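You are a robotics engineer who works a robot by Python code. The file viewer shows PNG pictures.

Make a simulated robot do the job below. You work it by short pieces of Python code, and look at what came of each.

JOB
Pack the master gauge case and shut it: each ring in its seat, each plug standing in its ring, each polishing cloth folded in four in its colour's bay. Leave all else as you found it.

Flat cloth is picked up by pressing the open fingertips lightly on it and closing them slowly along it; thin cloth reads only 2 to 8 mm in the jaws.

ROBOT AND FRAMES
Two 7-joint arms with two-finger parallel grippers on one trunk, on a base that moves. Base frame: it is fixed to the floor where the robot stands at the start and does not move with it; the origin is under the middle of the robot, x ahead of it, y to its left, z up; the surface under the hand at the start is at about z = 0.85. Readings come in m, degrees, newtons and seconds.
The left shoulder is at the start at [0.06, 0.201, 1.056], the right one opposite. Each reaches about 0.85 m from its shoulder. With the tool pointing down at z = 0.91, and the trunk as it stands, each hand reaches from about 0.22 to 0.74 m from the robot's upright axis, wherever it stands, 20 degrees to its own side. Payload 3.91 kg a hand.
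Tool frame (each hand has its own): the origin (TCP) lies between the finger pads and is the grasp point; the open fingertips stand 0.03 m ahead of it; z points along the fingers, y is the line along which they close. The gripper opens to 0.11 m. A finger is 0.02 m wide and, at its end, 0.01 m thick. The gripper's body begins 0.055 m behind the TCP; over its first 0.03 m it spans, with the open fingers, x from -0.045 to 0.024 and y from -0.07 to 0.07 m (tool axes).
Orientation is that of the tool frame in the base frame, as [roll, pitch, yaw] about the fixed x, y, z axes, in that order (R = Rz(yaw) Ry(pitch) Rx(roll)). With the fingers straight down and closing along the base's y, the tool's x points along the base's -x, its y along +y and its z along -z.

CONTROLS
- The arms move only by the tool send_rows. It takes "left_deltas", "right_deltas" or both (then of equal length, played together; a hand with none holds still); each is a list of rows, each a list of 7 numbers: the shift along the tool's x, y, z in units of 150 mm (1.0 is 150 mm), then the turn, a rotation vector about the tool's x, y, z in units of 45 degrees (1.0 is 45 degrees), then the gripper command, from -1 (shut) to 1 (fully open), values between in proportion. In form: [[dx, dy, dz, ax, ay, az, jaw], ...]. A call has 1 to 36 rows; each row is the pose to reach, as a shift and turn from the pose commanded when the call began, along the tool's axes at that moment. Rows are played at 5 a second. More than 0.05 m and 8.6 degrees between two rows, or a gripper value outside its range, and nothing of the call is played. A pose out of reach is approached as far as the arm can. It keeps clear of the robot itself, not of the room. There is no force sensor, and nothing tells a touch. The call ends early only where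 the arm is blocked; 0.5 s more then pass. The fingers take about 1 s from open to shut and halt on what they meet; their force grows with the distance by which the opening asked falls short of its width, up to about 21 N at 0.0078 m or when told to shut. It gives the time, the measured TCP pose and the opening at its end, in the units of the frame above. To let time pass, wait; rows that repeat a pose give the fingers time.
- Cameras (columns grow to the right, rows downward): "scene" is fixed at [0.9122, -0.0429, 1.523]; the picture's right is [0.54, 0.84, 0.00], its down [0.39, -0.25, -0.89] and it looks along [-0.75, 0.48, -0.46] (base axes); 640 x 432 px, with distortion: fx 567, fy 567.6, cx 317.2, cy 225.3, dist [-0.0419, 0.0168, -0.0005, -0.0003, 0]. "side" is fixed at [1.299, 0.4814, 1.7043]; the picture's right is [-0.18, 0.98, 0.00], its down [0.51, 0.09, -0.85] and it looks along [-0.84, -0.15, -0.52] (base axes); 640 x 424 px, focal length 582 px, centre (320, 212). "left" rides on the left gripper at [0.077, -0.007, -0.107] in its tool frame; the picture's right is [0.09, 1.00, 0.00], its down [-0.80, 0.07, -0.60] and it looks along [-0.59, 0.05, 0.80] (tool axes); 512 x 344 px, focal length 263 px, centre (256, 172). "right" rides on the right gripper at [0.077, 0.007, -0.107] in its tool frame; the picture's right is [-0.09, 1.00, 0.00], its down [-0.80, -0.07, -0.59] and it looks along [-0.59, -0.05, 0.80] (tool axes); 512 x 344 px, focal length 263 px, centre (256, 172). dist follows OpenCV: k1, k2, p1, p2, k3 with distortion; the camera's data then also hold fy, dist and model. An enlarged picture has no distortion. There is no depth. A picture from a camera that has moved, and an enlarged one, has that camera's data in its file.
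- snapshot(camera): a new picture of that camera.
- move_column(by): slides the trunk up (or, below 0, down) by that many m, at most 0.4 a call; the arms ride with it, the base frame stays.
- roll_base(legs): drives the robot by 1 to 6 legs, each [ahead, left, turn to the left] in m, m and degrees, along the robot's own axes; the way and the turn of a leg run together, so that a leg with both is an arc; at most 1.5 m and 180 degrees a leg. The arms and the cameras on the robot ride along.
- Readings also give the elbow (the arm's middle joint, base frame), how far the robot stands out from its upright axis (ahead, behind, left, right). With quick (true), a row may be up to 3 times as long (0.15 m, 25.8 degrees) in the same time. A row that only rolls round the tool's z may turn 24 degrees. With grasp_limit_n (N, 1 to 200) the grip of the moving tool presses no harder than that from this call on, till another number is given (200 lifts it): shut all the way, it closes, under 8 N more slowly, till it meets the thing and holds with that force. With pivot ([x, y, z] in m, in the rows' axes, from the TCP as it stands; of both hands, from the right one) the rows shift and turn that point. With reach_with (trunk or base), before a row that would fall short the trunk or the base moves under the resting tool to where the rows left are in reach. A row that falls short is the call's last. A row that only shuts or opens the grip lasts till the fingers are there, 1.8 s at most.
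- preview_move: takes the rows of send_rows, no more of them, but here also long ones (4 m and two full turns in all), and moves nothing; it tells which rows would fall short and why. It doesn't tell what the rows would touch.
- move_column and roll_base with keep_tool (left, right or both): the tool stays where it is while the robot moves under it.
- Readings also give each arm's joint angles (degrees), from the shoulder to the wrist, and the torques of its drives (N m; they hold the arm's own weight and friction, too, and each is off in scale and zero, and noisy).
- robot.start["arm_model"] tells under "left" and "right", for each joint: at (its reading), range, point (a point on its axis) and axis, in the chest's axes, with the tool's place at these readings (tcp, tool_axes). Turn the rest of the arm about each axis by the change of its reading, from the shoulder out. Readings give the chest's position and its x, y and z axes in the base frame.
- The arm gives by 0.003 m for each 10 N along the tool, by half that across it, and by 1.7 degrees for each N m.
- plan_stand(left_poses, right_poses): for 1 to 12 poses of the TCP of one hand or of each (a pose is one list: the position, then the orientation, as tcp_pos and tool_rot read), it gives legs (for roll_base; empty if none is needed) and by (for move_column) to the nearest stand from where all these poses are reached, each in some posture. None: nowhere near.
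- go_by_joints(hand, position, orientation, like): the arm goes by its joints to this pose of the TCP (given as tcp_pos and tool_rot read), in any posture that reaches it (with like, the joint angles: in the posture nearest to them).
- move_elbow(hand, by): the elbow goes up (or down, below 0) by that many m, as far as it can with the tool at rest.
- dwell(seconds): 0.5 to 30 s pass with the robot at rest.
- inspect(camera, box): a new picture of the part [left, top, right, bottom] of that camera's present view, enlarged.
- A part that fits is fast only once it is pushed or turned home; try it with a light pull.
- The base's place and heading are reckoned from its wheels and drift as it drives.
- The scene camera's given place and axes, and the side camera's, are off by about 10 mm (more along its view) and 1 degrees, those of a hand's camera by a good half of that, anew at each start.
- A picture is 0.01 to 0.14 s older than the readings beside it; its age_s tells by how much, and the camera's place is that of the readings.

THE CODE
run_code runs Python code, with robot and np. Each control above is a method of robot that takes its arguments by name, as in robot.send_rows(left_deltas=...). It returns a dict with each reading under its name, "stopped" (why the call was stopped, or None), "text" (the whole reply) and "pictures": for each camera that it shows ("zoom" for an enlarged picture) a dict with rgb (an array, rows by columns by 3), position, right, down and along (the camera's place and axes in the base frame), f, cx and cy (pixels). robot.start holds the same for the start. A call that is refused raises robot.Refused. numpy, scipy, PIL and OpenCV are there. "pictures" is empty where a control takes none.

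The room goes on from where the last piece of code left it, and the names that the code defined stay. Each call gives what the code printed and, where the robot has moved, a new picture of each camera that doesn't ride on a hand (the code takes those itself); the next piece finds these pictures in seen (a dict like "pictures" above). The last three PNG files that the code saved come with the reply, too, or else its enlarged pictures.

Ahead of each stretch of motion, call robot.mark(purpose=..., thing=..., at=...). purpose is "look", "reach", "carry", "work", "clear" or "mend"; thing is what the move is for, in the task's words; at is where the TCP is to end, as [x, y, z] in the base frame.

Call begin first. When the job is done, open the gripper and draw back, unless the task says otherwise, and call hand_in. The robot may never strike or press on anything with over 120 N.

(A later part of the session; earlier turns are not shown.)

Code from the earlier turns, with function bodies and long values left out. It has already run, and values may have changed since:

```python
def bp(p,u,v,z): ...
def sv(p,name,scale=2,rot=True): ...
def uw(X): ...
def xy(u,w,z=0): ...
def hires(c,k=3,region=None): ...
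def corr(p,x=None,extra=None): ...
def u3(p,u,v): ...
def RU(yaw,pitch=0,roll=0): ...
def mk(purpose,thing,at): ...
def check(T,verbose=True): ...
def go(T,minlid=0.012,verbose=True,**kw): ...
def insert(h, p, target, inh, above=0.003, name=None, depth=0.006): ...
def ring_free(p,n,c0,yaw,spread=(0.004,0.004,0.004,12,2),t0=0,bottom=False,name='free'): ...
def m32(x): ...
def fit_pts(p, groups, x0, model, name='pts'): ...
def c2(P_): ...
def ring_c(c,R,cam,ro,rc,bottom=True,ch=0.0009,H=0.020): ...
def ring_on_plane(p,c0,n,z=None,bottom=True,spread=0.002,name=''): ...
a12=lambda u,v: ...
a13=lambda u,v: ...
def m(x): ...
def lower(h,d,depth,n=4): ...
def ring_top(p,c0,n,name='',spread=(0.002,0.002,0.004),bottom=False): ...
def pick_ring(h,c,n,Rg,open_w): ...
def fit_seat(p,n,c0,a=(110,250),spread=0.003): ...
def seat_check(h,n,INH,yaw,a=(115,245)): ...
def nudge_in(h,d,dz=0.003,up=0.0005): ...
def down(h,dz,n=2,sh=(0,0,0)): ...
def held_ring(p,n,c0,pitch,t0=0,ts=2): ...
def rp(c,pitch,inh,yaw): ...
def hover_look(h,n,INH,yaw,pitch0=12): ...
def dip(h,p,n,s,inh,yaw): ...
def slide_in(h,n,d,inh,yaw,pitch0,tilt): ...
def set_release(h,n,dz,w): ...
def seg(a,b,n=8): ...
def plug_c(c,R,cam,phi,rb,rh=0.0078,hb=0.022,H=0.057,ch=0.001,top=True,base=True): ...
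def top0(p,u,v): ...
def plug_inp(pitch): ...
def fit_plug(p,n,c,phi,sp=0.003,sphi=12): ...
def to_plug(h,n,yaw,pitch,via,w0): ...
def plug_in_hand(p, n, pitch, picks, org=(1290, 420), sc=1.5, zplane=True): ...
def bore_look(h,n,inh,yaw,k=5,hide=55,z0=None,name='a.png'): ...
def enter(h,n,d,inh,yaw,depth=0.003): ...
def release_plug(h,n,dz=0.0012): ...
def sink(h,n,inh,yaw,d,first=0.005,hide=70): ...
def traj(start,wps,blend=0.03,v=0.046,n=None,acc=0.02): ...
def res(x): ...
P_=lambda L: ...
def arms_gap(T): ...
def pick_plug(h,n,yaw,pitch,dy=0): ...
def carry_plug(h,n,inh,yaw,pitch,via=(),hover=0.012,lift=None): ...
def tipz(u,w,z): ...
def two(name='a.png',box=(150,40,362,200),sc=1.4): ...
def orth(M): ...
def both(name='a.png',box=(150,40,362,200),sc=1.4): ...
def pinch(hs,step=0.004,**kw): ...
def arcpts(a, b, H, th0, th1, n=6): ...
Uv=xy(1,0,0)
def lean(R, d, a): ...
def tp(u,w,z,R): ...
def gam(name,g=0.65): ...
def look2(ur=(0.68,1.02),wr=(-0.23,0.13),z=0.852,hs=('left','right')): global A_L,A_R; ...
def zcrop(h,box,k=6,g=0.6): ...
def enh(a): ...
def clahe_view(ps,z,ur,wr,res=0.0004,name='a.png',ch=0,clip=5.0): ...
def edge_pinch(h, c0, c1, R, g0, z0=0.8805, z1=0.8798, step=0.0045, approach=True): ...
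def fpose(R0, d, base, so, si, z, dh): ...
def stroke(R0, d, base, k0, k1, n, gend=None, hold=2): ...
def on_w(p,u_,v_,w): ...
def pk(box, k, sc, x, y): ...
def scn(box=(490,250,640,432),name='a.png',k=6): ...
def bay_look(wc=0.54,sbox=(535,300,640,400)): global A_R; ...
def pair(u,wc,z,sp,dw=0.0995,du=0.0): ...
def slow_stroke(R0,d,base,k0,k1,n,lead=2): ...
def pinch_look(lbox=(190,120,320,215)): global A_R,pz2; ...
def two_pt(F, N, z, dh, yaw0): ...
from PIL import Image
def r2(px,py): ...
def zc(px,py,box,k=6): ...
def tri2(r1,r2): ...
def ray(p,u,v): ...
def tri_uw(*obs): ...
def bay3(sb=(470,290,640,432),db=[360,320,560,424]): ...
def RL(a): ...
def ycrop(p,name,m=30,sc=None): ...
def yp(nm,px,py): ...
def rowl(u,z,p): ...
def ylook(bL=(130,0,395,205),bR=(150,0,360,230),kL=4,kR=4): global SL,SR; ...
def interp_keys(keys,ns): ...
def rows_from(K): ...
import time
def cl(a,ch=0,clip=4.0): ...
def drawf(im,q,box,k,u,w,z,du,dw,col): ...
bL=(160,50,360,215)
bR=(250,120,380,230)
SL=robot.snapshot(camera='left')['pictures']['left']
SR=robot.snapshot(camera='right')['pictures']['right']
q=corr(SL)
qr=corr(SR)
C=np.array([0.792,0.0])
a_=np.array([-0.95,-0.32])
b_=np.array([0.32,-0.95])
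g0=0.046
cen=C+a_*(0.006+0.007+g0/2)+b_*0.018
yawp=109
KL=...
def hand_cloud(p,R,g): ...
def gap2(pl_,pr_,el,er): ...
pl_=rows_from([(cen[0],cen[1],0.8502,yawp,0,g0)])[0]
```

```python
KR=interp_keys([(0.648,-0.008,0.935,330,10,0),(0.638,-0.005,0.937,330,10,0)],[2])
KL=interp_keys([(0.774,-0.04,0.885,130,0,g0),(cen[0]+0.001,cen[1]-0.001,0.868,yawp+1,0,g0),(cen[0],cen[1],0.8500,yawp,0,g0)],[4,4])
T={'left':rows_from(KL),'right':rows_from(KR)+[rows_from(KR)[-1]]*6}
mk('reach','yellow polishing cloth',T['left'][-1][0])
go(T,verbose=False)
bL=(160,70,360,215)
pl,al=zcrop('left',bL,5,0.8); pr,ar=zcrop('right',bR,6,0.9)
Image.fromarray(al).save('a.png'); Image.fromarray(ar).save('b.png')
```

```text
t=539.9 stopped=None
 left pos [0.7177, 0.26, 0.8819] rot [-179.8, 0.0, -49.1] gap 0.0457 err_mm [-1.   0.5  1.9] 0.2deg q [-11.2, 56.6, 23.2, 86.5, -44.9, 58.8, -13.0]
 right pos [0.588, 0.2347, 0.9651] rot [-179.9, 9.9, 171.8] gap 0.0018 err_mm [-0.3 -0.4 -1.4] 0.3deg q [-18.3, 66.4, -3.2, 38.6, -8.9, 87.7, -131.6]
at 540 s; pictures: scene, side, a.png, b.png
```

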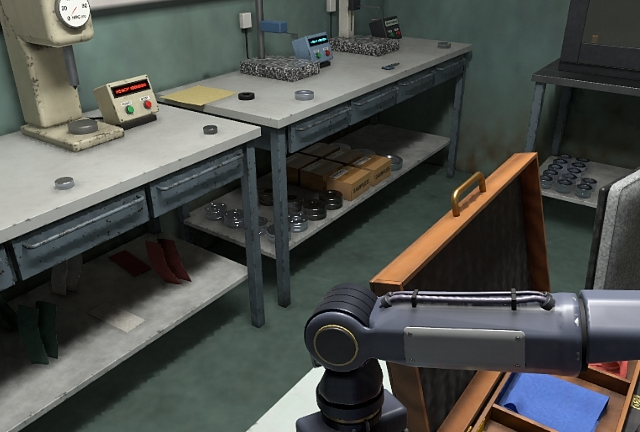

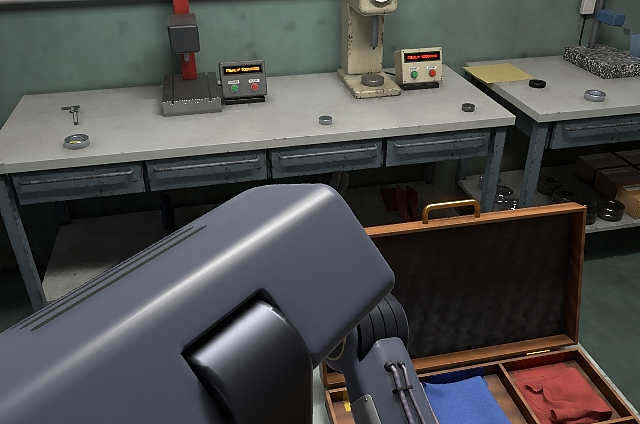

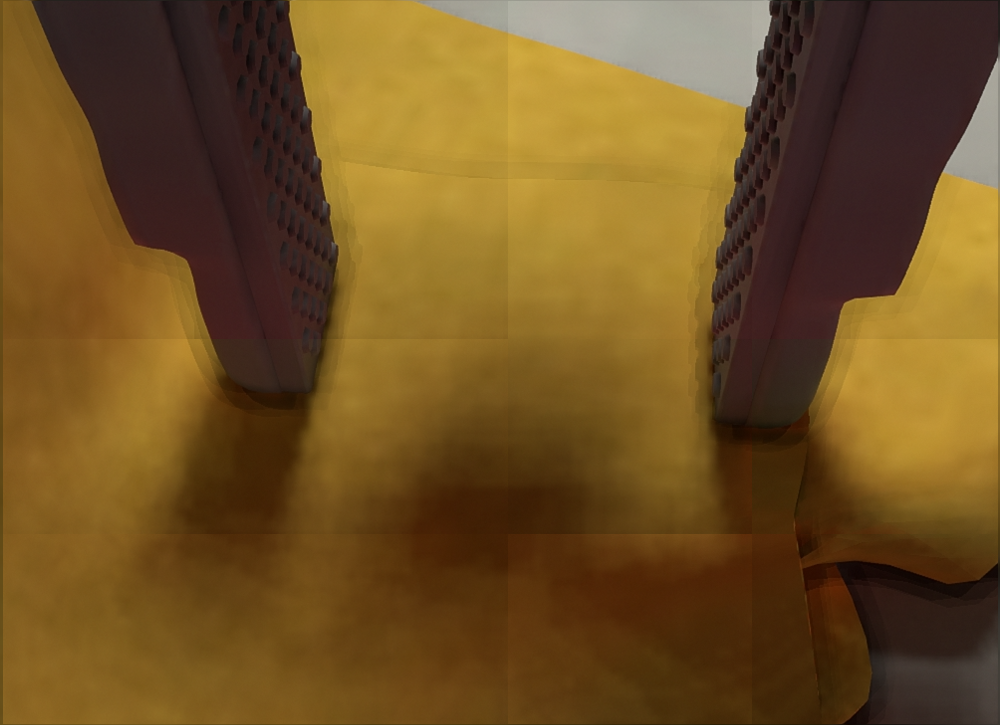

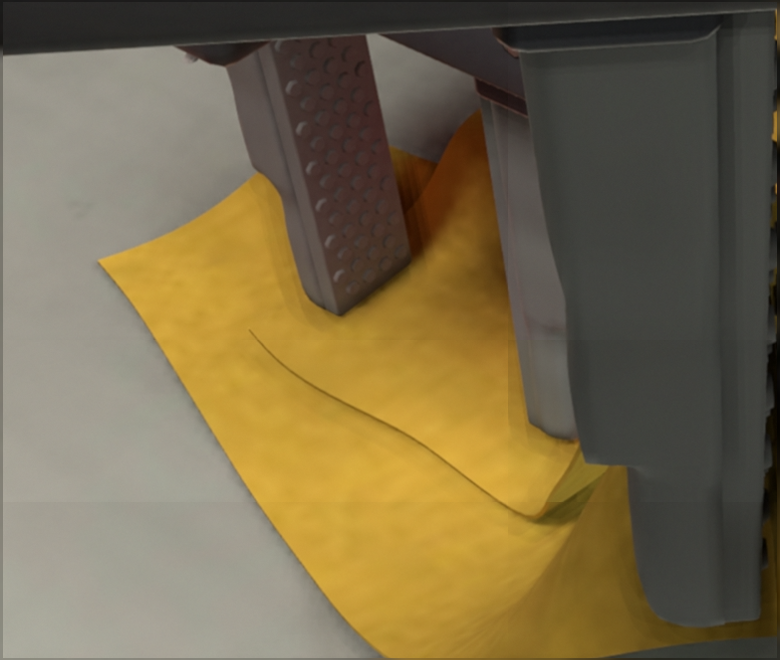

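```python
pinch(['left'])
pl,al=zcrop('left',bL,5,0.8); pr,ar=zcrop('right',bR,6,0.9)
Image.fromarray(al).save('a.png'); Image.fromarray(ar).save('b.png')
```

```text
t=548.2 stopped=None
 left pos [0.7175, 0.2603, 0.8817] rot [179.9, 0.2, -48.9] gap 0.0023 err_mm [-1.2  0.8  1.7] 0.2deg q [-11.3, 56.4, 23.1, 86.8, -45.0, 58.2, -12.6]
left [-5.08, -9.25, 3.88, -2.31, -0.04, 0.0, -0.03]
at 548 s; pictures: scene, side, a.png, b.png
```

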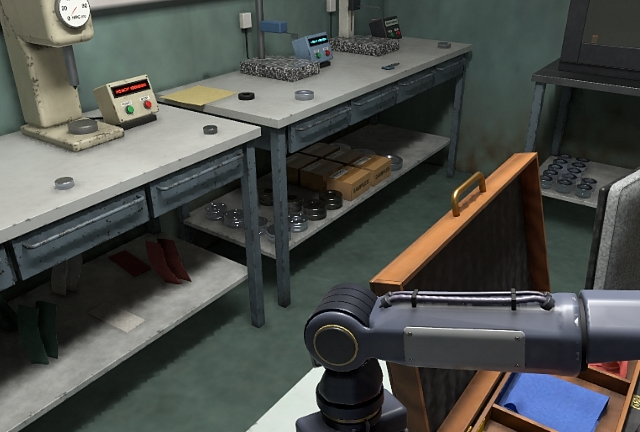

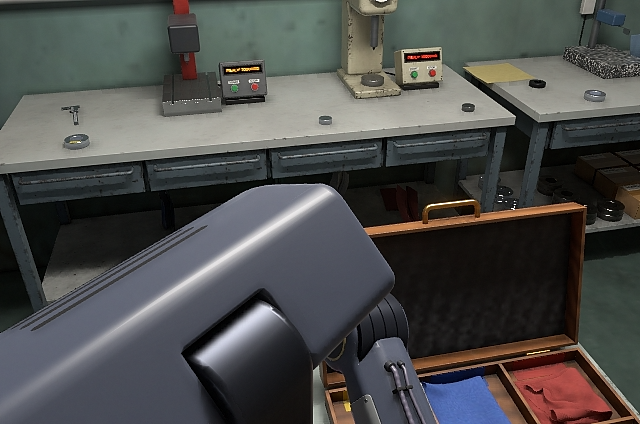

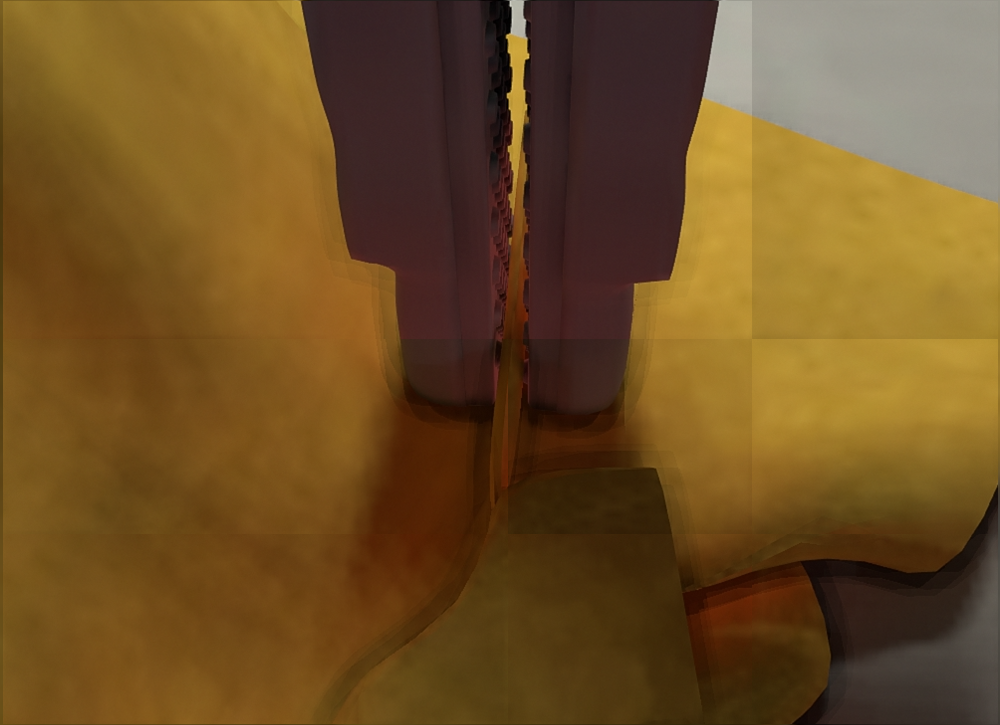

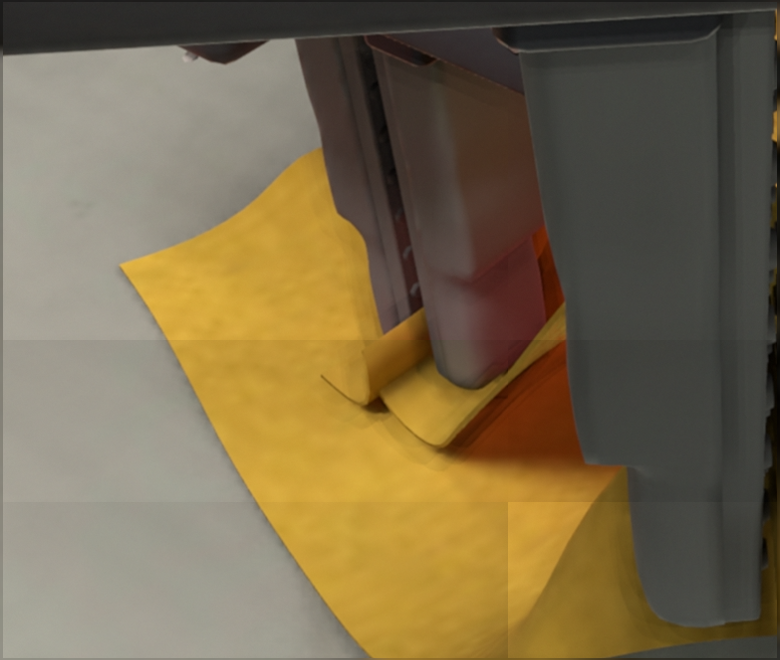

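```python
ns=[3,6,6,5]
KL=interp_keys([(cen[0],cen[1],0.85,109,0,0),(0.782,-0.062,0.876,101,0,0),(0.81,-0.135,0.95,68,0,0),(0.835,-0.172,1.05,32,0,0),(0.845,-0.17,1.125,10,0,0)],ns)
KR=interp_keys([(0.638,-0.005,0.937,330,10,0),(0.645,-0.008,0.948,328,10,0),(0.70,-0.015,0.988,308,8,0),(0.79,-0.005,1.06,282,6,0),(0.845,0.003,1.125,270,5,0)],ns)
print(np.round(np.linalg.norm(KR[:,:3]-KL[:,:3],axis=1),3))
T={'left':rows_from(KL),'right':rows_from(KR)}
print(arms_gap(T), arms_gap({h:T[h][2:] for h in T})); check(T)
```

```text
[0.158 0.161 0.164 0.166 0.167 0.167 0.167 0.167 0.167 0.167 0.168 0.17
 0.172 0.173 0.173 0.172 0.172 0.172 0.173 0.173]
0.025009844583853774 0.027931909624758947
left end q [  18.   20.   58.   90.  -32.   93. -126.] margins [111.  64.  89.  50. 119.  22.  46.] lid 0.137 elbow [ 1.07 -0.39  1.34] maxstep 8
right end q [-46.  20. -16.  85.  -8.  83. -59.] margins [ 83.  52. 131.  36. 155.  27.  41.] lid 0.018 elbow [1.11 0.19 1.38] maxstep 5
20 rows: every row is in reach
at 548 s; pictures: scene, side
```

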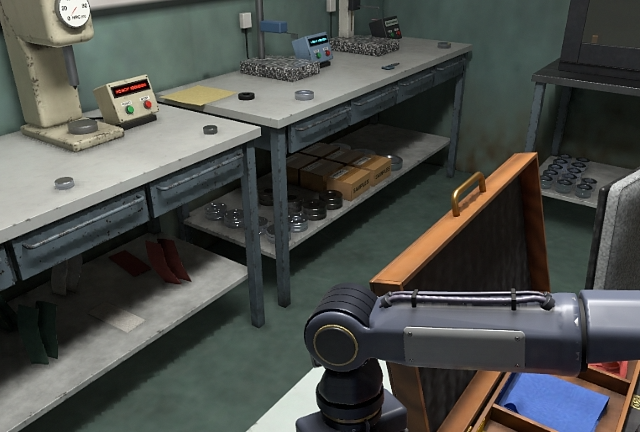

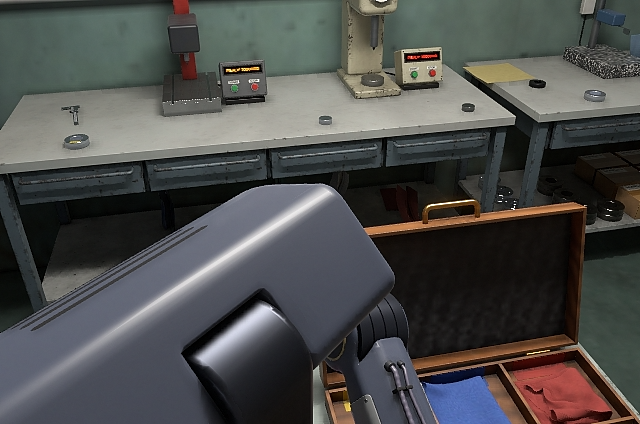

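```python
KR=interp_keys([(0.638,-0.005,0.937,330,10,0),(0.645,-0.008,0.948,330,9,0),(0.70,-0.015,0.988,323,7,0),(0.79,-0.005,1.06,295,5,0),(0.845,0.003,1.125,270,5,0)],ns)
T={'left':rows_from(KL),'right':rows_from(KR)}
mk('carry','yellow polishing cloth',T['left'][-1][0])
print(arms_gap(T)); go(T)
time.sleep(1.5)
pl=hires('left',2); pr=hires('right',2)
sv(pl,'a.png',1); sv(pr,'b.png',1)
```

```text
0.024520575308550764
left end q [  18.   20.   58.   90.  -32.   93. -126.] margins [111.  64.  89.  50. 119.  22.  46.] lid 0.137 elbow [ 1.07 -0.39  1.34] maxstep 8
right end q [-46.  20. -16.  85.  -8.  83. -59.] margins [ 83.  52. 131.  37. 155.  27.  41.] lid 0.034 elbow [1.11 0.19 1.38] maxstep 6
20 rows: every row is in reach
t=552.7 stopped=None
 left pos [0.8474, 0.1592, 1.1546] rot [179.7, 0.1, -148.1] gap 0.0023 err_mm [ 0.2  0.3 -0.4] 0.3deg q [18.0, 20.5, 59.1, 89.6, -32.2, 93.7, -125.3]
 right pos [0.7818, 0.3218, 1.1541] rot [-180.0, 5.1, 111.9] gap 0.0018 err_mm [ 0.4  0.1 -0.8] 0.1deg q [-46.1, 20.2, -15.8, 85.3, -7.5, 83.1, -58.9]
at 553 s; pictures: scene, side, a.png, b.png
```

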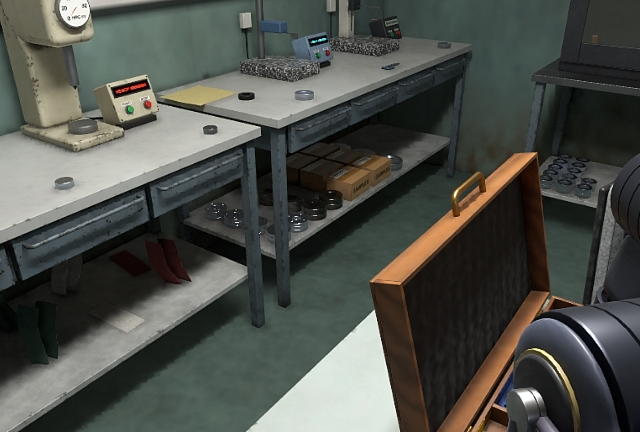

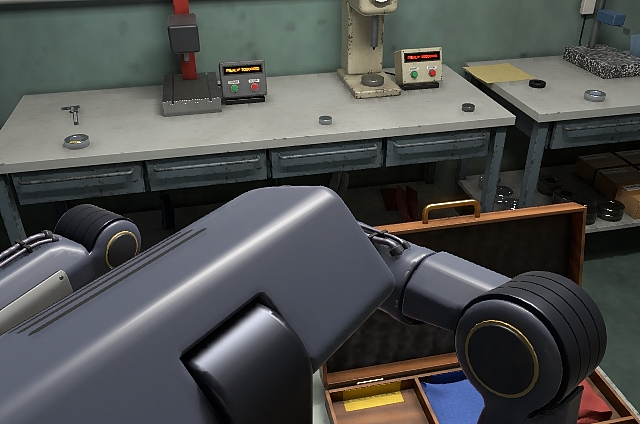

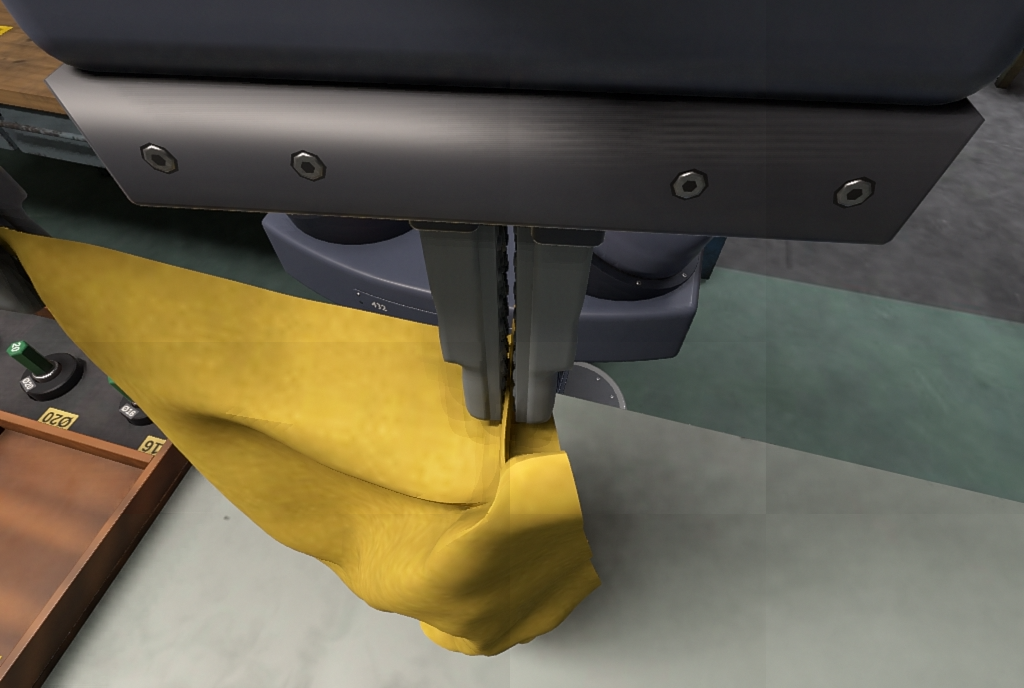

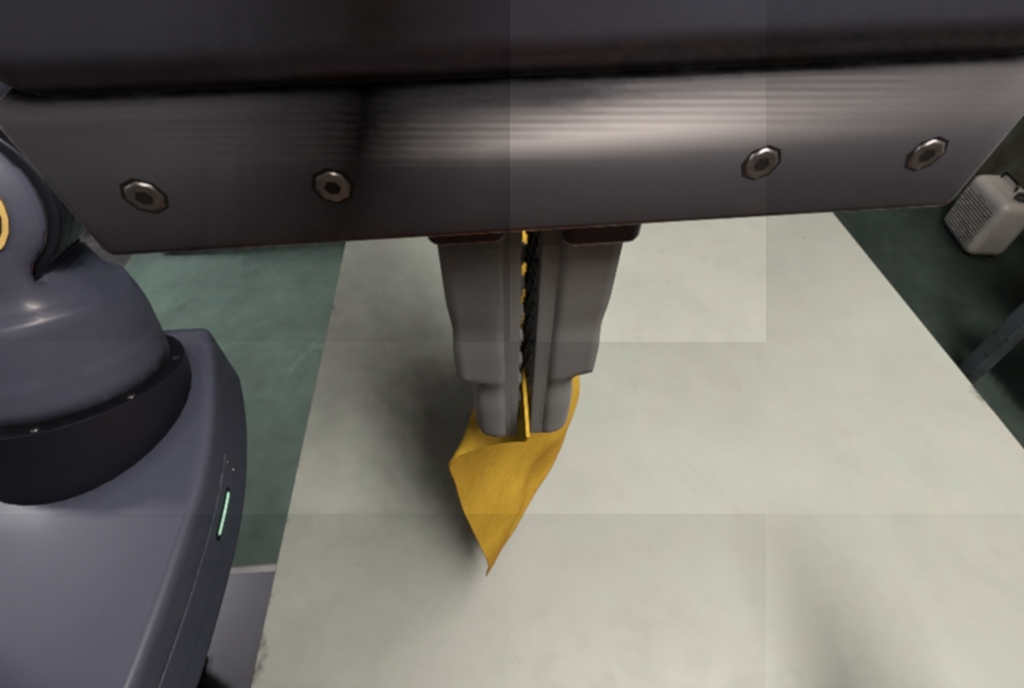

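```python
bL=(195,0,512,240); bR=(200,40,310,170)
pl,al=zcrop('left',bL,4,0.9); pr,ar=zcrop('right',bR,6,0.9)
Image.fromarray(al).save('a.png'); Image.fromarray(ar).save('b.png'); Image.fromarray(cl(al)).save('c.png')
SL=robot.snapshot(camera='left')['pictures']['left']; SL['cam']='left'
SR=robot.snapshot(camera='right')['pictures']['right']; SR['cam']='right'
print([np.round(uw(bp(corr(SR),*r2(488,573),z)),3).tolist() for z in (0.86,0.88,0.9)])
print([np.round(uw(bp(corr(SR),*r2(450,462),z)),3).tolist() for z in (0.86,0.88,0.9,0.95)])
for p in ((598,582),(490,655),(420,625),(335,570),(280,540)):
    print(p,[np.round(uw(bp(corr(SL),*r2(*p),z)),3).tolist() for z in (0.86,0.88,0.9,0.95)])
```

```text
[[0.863, -0.04, 0.86], [0.863, -0.034, 0.88], [0.862, -0.027, 0.9]]
[[0.889, -0.132, 0.86], [0.887, -0.12, 0.88], [0.886, -0.109, 0.9], [0.881, -0.081, 0.95]]
(598, 582) [[0.867, -0.226, 0.86], [0.862, -0.225, 0.88], [0.856, -0.223, 0.9], [0.844, -0.218, 0.95]]
(490, 655) [[0.804, -0.165, 0.86], [0.802, -0.166, 0.88], [0.8, -0.167, 0.9], [0.795, -0.171, 0.95]]
(420, 625) [[0.809, -0.114, 0.86], [0.806, -0.118, 0.88], [0.804, -0.121, 0.9], [0.799, -0.131, 0.95]]
(335, 570) [[0.826, -0.042, 0.86], [0.823, -0.049, 0.88], [0.82, -0.056, 0.9], [0.812, -0.075, 0.95]]
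(280, 540) [[0.835, 0.008, 0.86], [0.832, -0.002, 0.88], [0.828, -0.012, 0.9], [0.819, -0.037, 0.95]]
at 553 s; pictures: a.png, b.png, c.png
```

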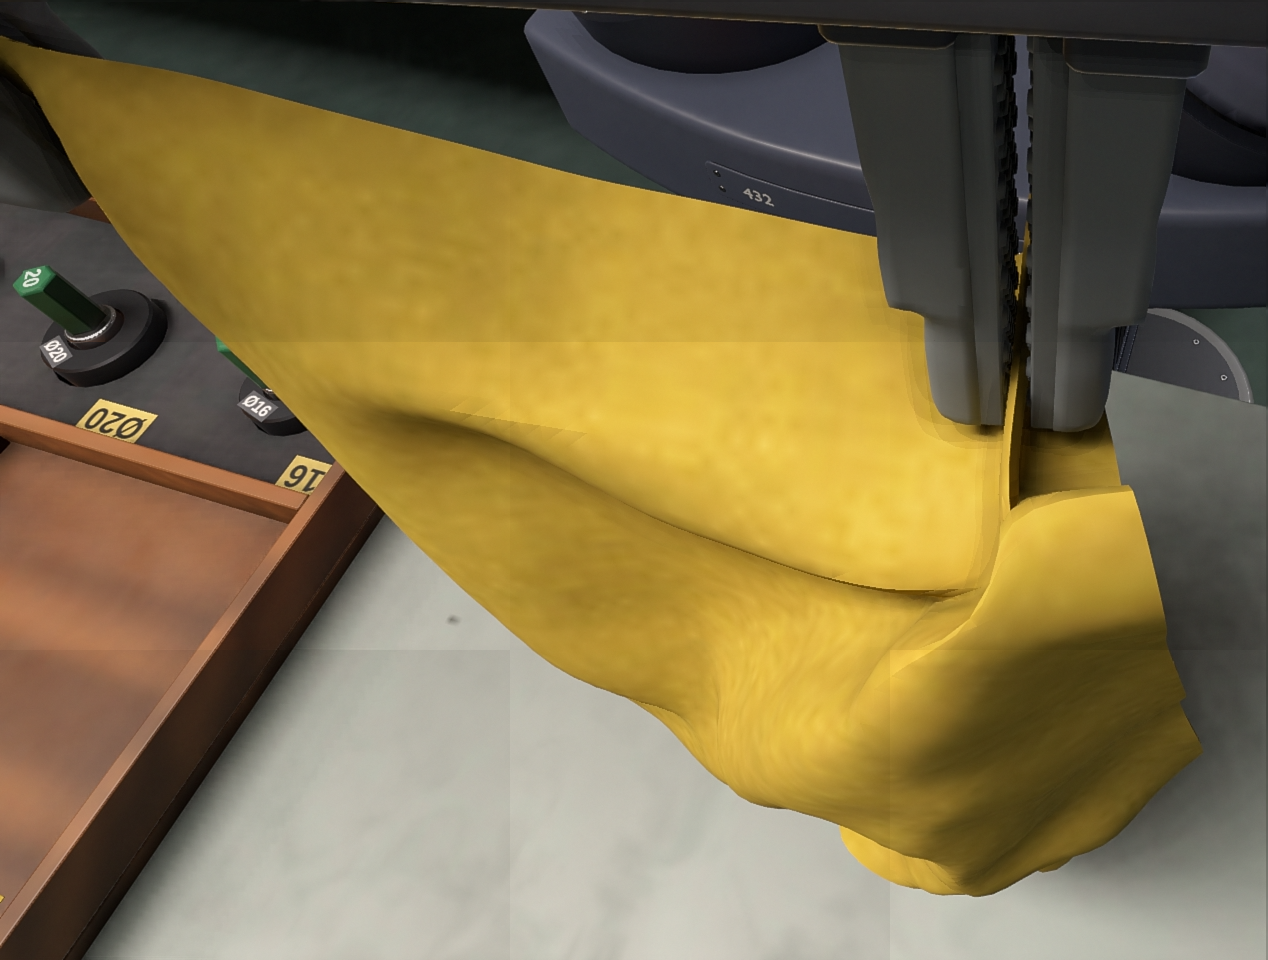

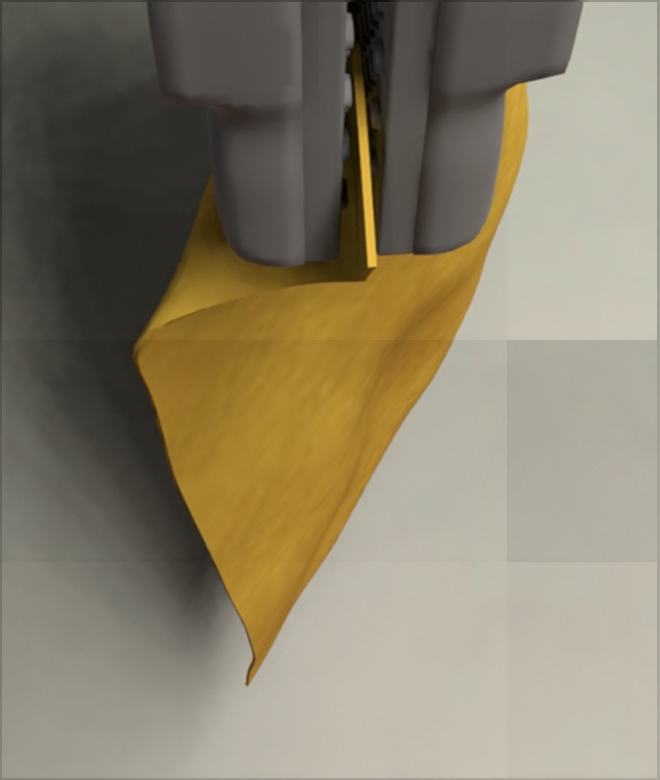

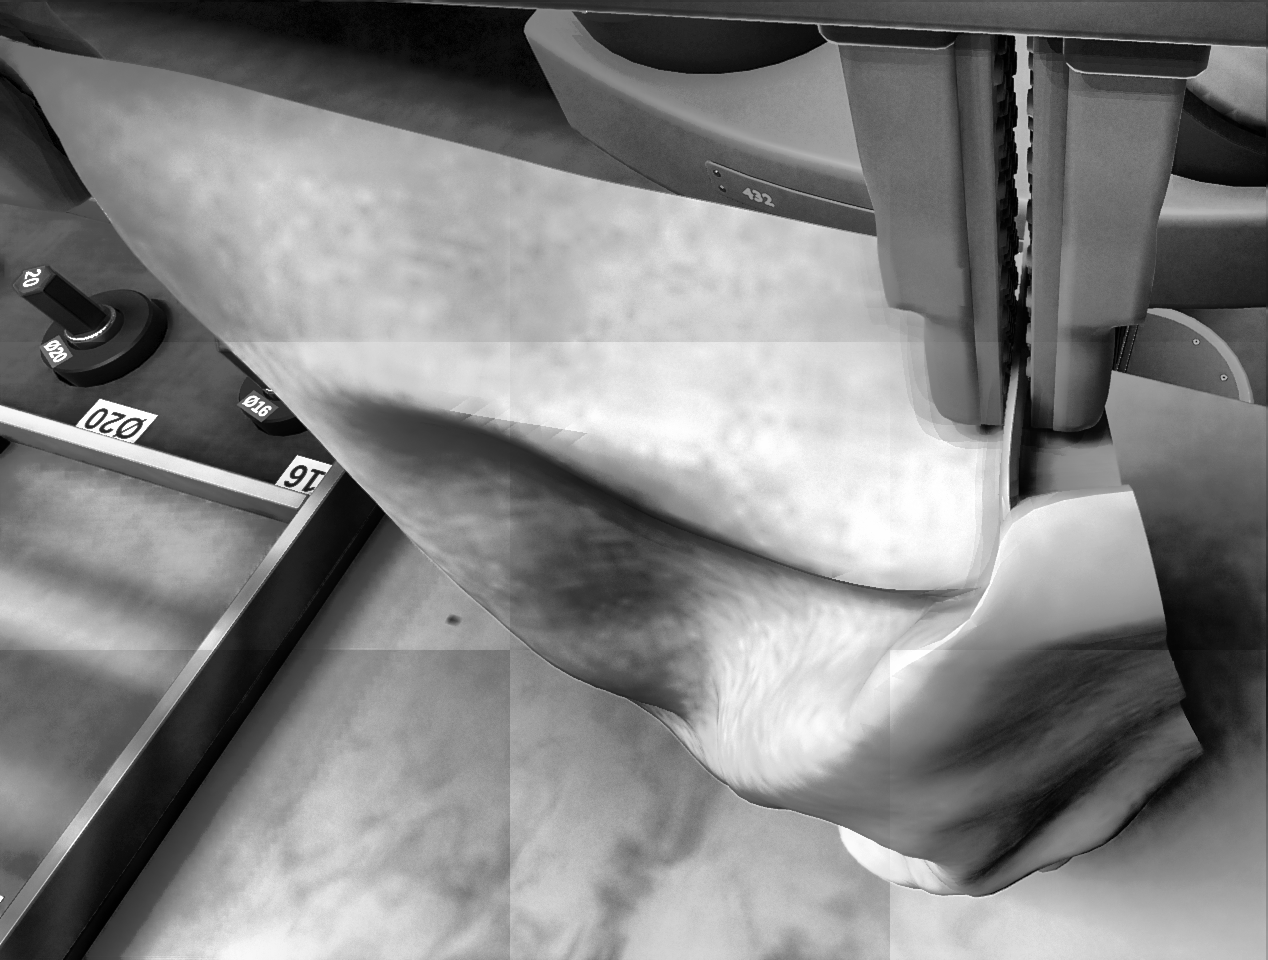

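```python
path=[(0.845,1.125),(0.925,1.098),(0.885,1.055),(0.79,1.005),(0.69,0.968)]
ns=[4,3,5,6]
KL=interp_keys([(u,-0.17+dw,z,y,0,0) for (u,z),dw,y in zip(path,(0,0.004,0.006,0.008,0.008),(10,10,8,5,2))],ns)
KR=interp_keys([(u,0.003+dw,z,270,5,0) for (u,z),dw in zip(path,(0,0.004,0.006,0.008,0.008))],ns)
T={'left':rows_from(KL),'right':rows_from(KR)}
print(arms_gap(T)); check(T)
```

```text
0.057137475600895965
left end q [  12.   51.   47.   73.  -53.   83. -137.] margins [102.  67.  84.  44. 111.  24.  35.] lid 0.212 elbow [ 0.92 -0.36  1.24] maxstep 5
right end q [-28.  48. -16.  68.  -3.  69. -73.] margins [ 77.  70. 130.  48. 154.  33.  99.] lid 0.038 elbow [0.97 0.12 1.31] maxstep 5
18 rows: every row is in reach
at 553 s; pictures: scene, side
```

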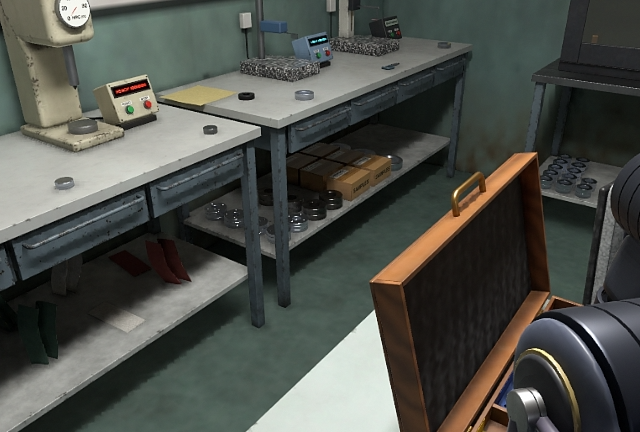

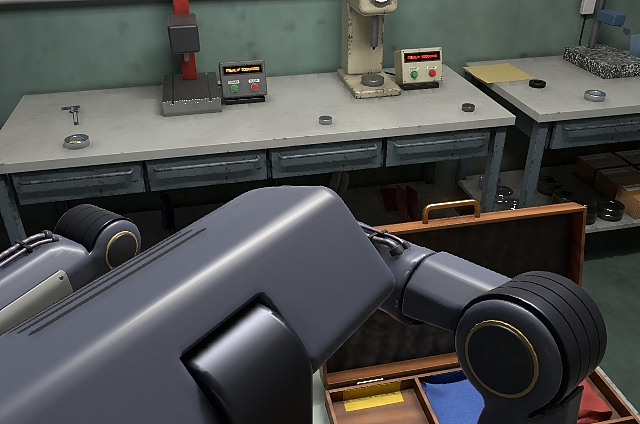

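```python
path=[(0.845,1.125),(0.93,1.102),(0.87,1.062),(0.78,1.012),(0.69,0.968)]
ns=[4,4,4,5]
KL=interp_keys([(u,-0.17+dw,z,y,0,0) for (u,z),dw,y in zip(path,(0,0.004,0.006,0.008,0.008),(10,10,8,5,2))],ns)
KR=interp_keys([(u,0.003+dw,z,270,5,0) for (u,z),dw in zip(path,(0,0.004,0.006,0.008,0.008))],ns)
T={'left':rows_from(KL),'right':rows_from(KR)}
mk('work','yellow polishing cloth',T['left'][-1][0])
go(T,verbose=False)
look2(ur=(0.64,0.96),wr=(-0.30,0.10))
```

```text
t=557.3 stopped=None
 left pos [0.7012, 0.1074, 0.9974] rot [179.8, 0.0, -155.9] gap 0.0023 err_mm [ 0.8 -0.9 -0.6] 0.2deg q [11.6, 50.0, 46.1, 74.0, -52.1, 82.6, -137.0]
 right pos [0.635, 0.2697, 0.9974] rot [-180.0, 5.2, 112.0] gap 0.0018 err_mm [ 0.3 -1.4 -0.5] 0.2deg q [-28.2, 48.0, -15.7, 69.1, -2.9, 68.4, -73.1]
at 557 s; pictures: scene, side, b.png, c.png, a.png
```

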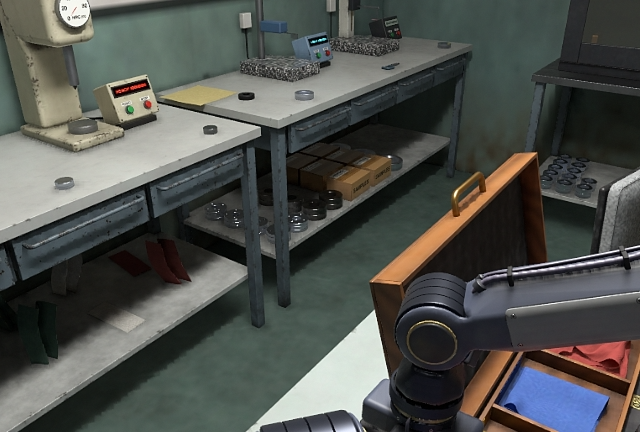

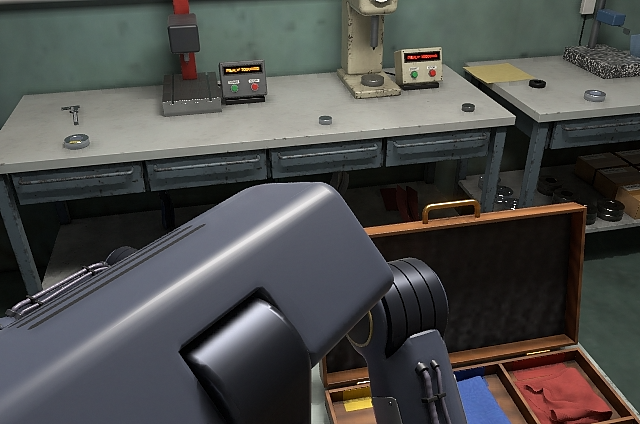

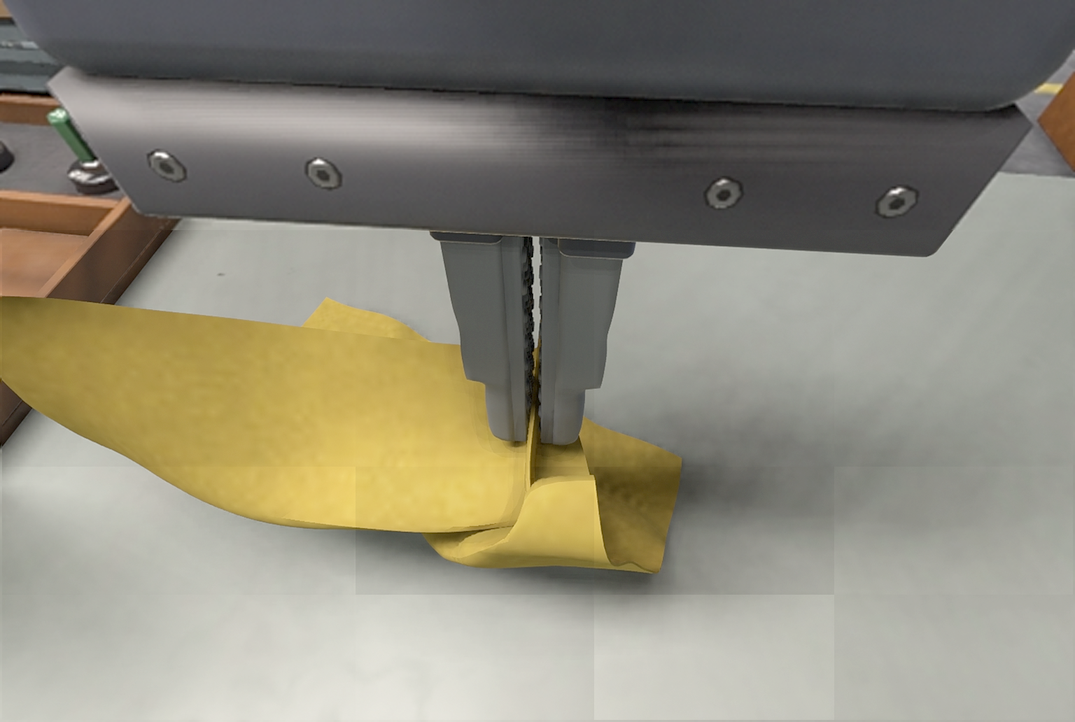

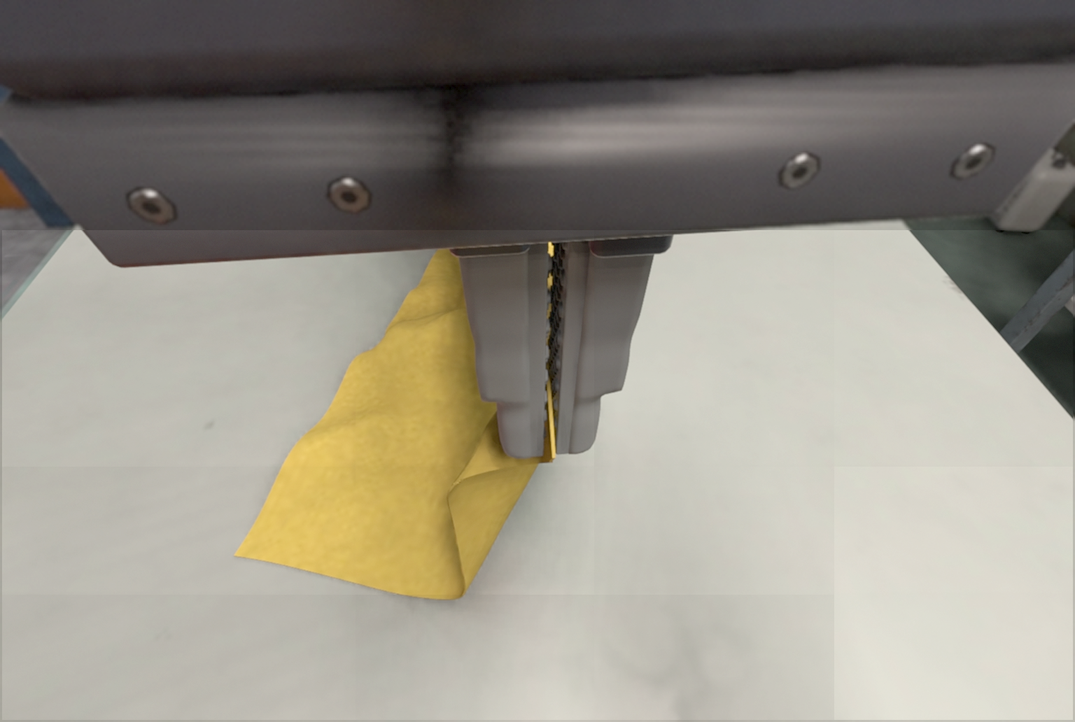

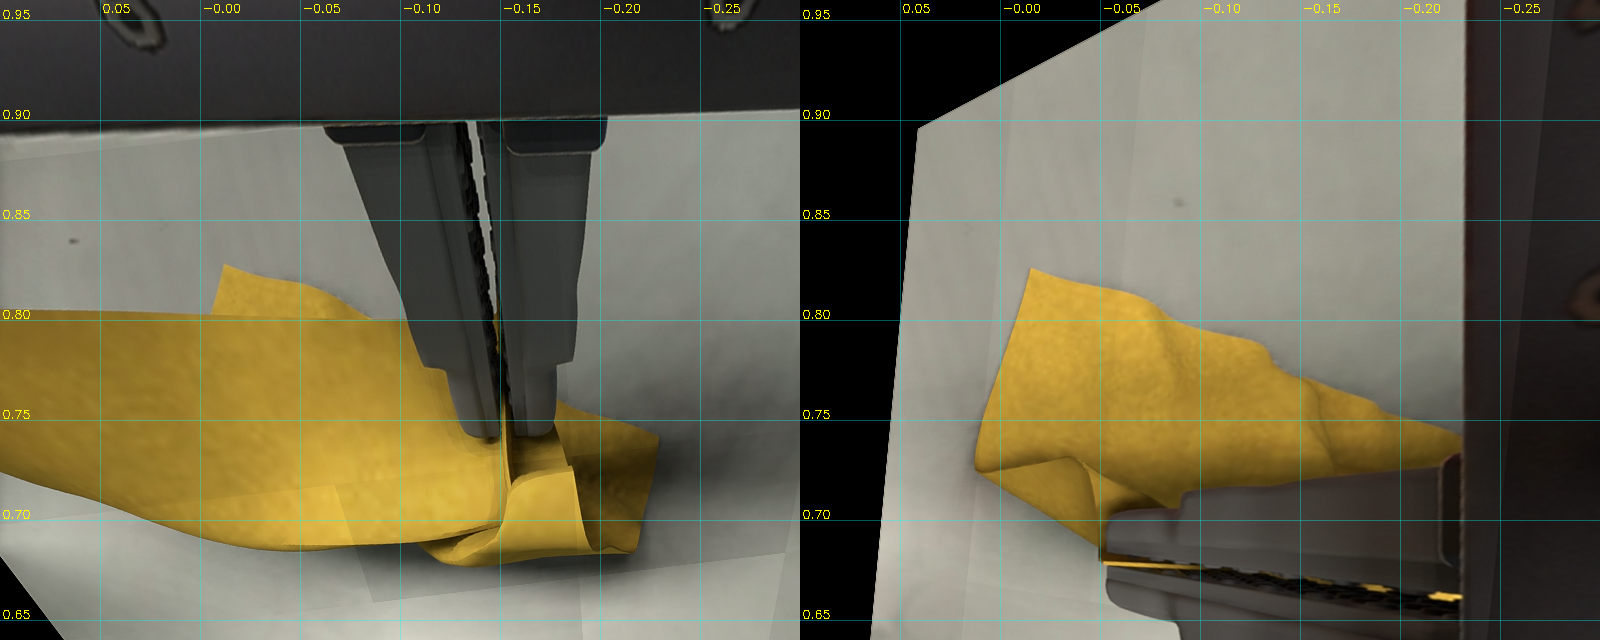

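```python
bL=(165,50,325,190); bR=(270,40,420,235)
pl,al=zcrop('left',bL,6,0.8); pr,ar=zcrop('right',bR,6,1.0)
Image.fromarray(al).save('a.png'); Image.fromarray(ar).save('b.png'); Image.fromarray(cl(ar,1)).save('c.png')
SL=robot.snapshot(camera='left')['pictures']['left']; SL['cam']='left'
SR=robot.snapshot(camera='right')['pictures']['right']; SR['cam']='right'
```

```text
at 557 s; pictures: a.png, b.png, c.png
```

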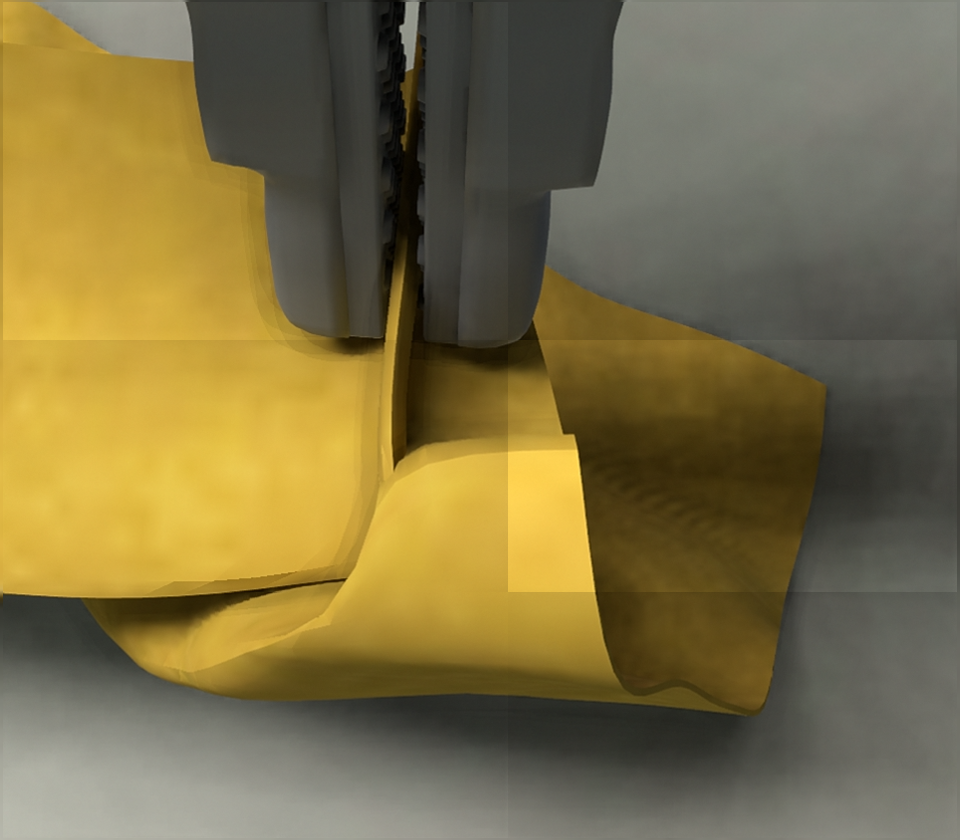

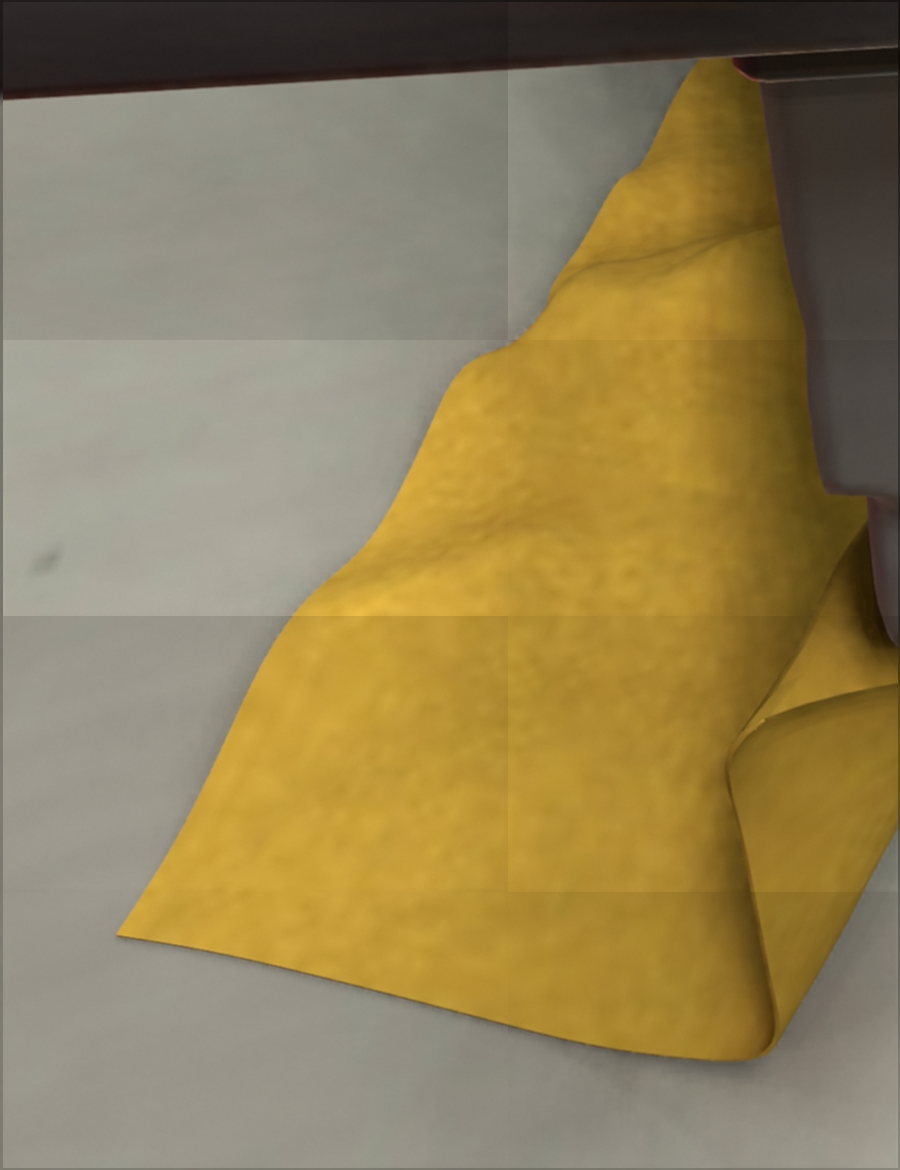

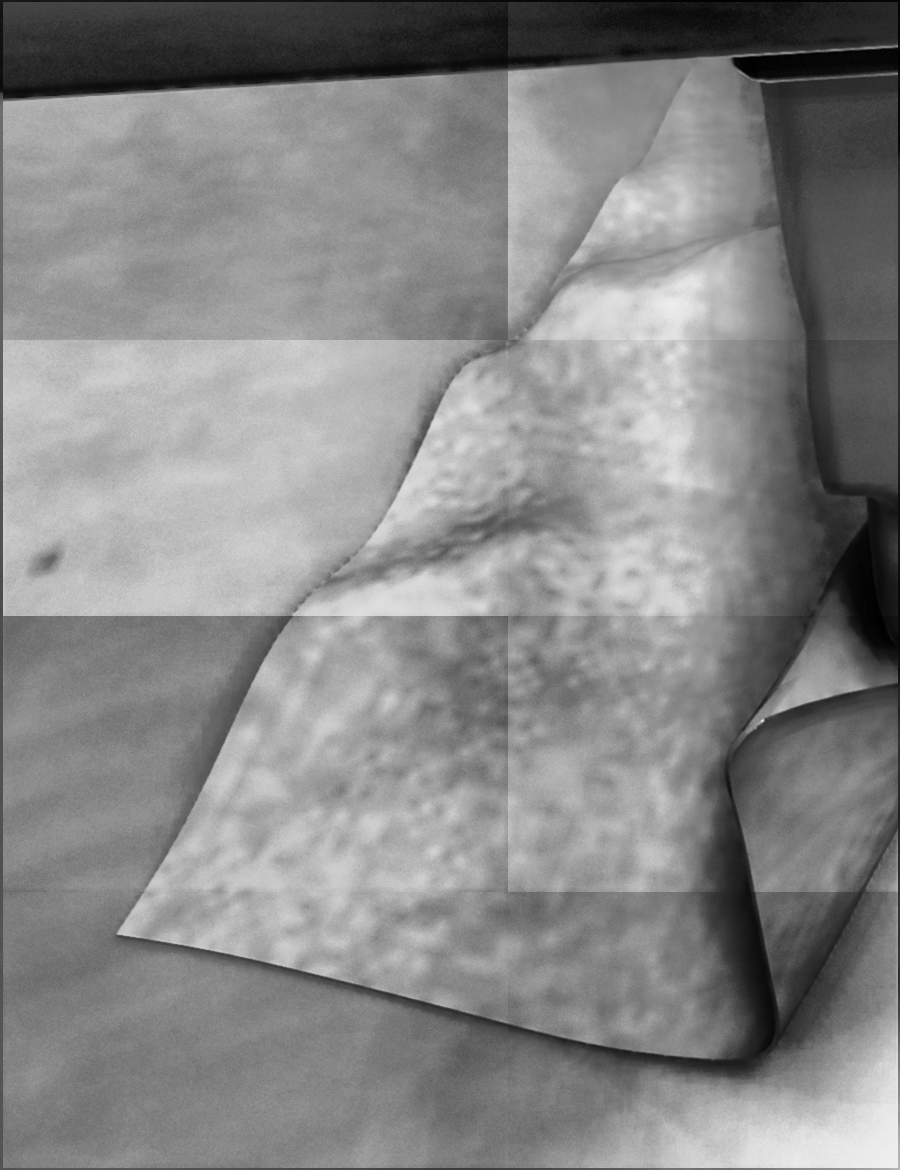

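```python
def rows_lean(K):  # u,w,z,yaw,pitch,gap,lean(toward -u)
    out=[]
    for k in K:
        R=lean(RU(k[3],k[4]),-Uv,k[6]); out.append((tp(k[0],k[1],k[2],R),R,float(max(0,k[5]))))
    return out
path=[(0.69,0.968),(0.675,1.05),(0.64,1.108),(0.715,1.062),(0.80,0.98),(0.865,0.895),(0.892,0.858)]
ns=[4,3,4,4,4,3]
leanR=(0,12,22,22,22,22,22); leanL=(0,10,20,15,8,2,0)
KL=interp_keys([(u,-0.162,z-(0.004 if i==6 else 0),2,0,0,l) for i,((u,z),l) in enumerate(zip(path,leanL))],ns)
KR=interp_keys([(u,0.011,z+(0.002 if i==6 else 0),270,5,0,l) for i,((u,z),l) in enumerate(zip(path,leanR))],ns)
T={'left':rows_lean(KL),'right':rows_lean(KR)}
print(arms_gap(T)); check(T)
```

```text
0.0548067109621988
left end q [  18.   40.   42.  124.  -62.   53. -107.] margins [109.  70.  95.  28. 102.  32.  33.] lid 0.213 elbow [ 0.97 -0.4   1.28] maxstep 6
right end q [-65.  41. -39. 136. -28.  -0. -32.] margins [ 64.  73. 108.  16. 135.  47.  99.] lid 0.049 elbow [1.1  0.06 1.37] maxstep 8
22 rows: every row is in reach
at 557 s; pictures: scene, side
```

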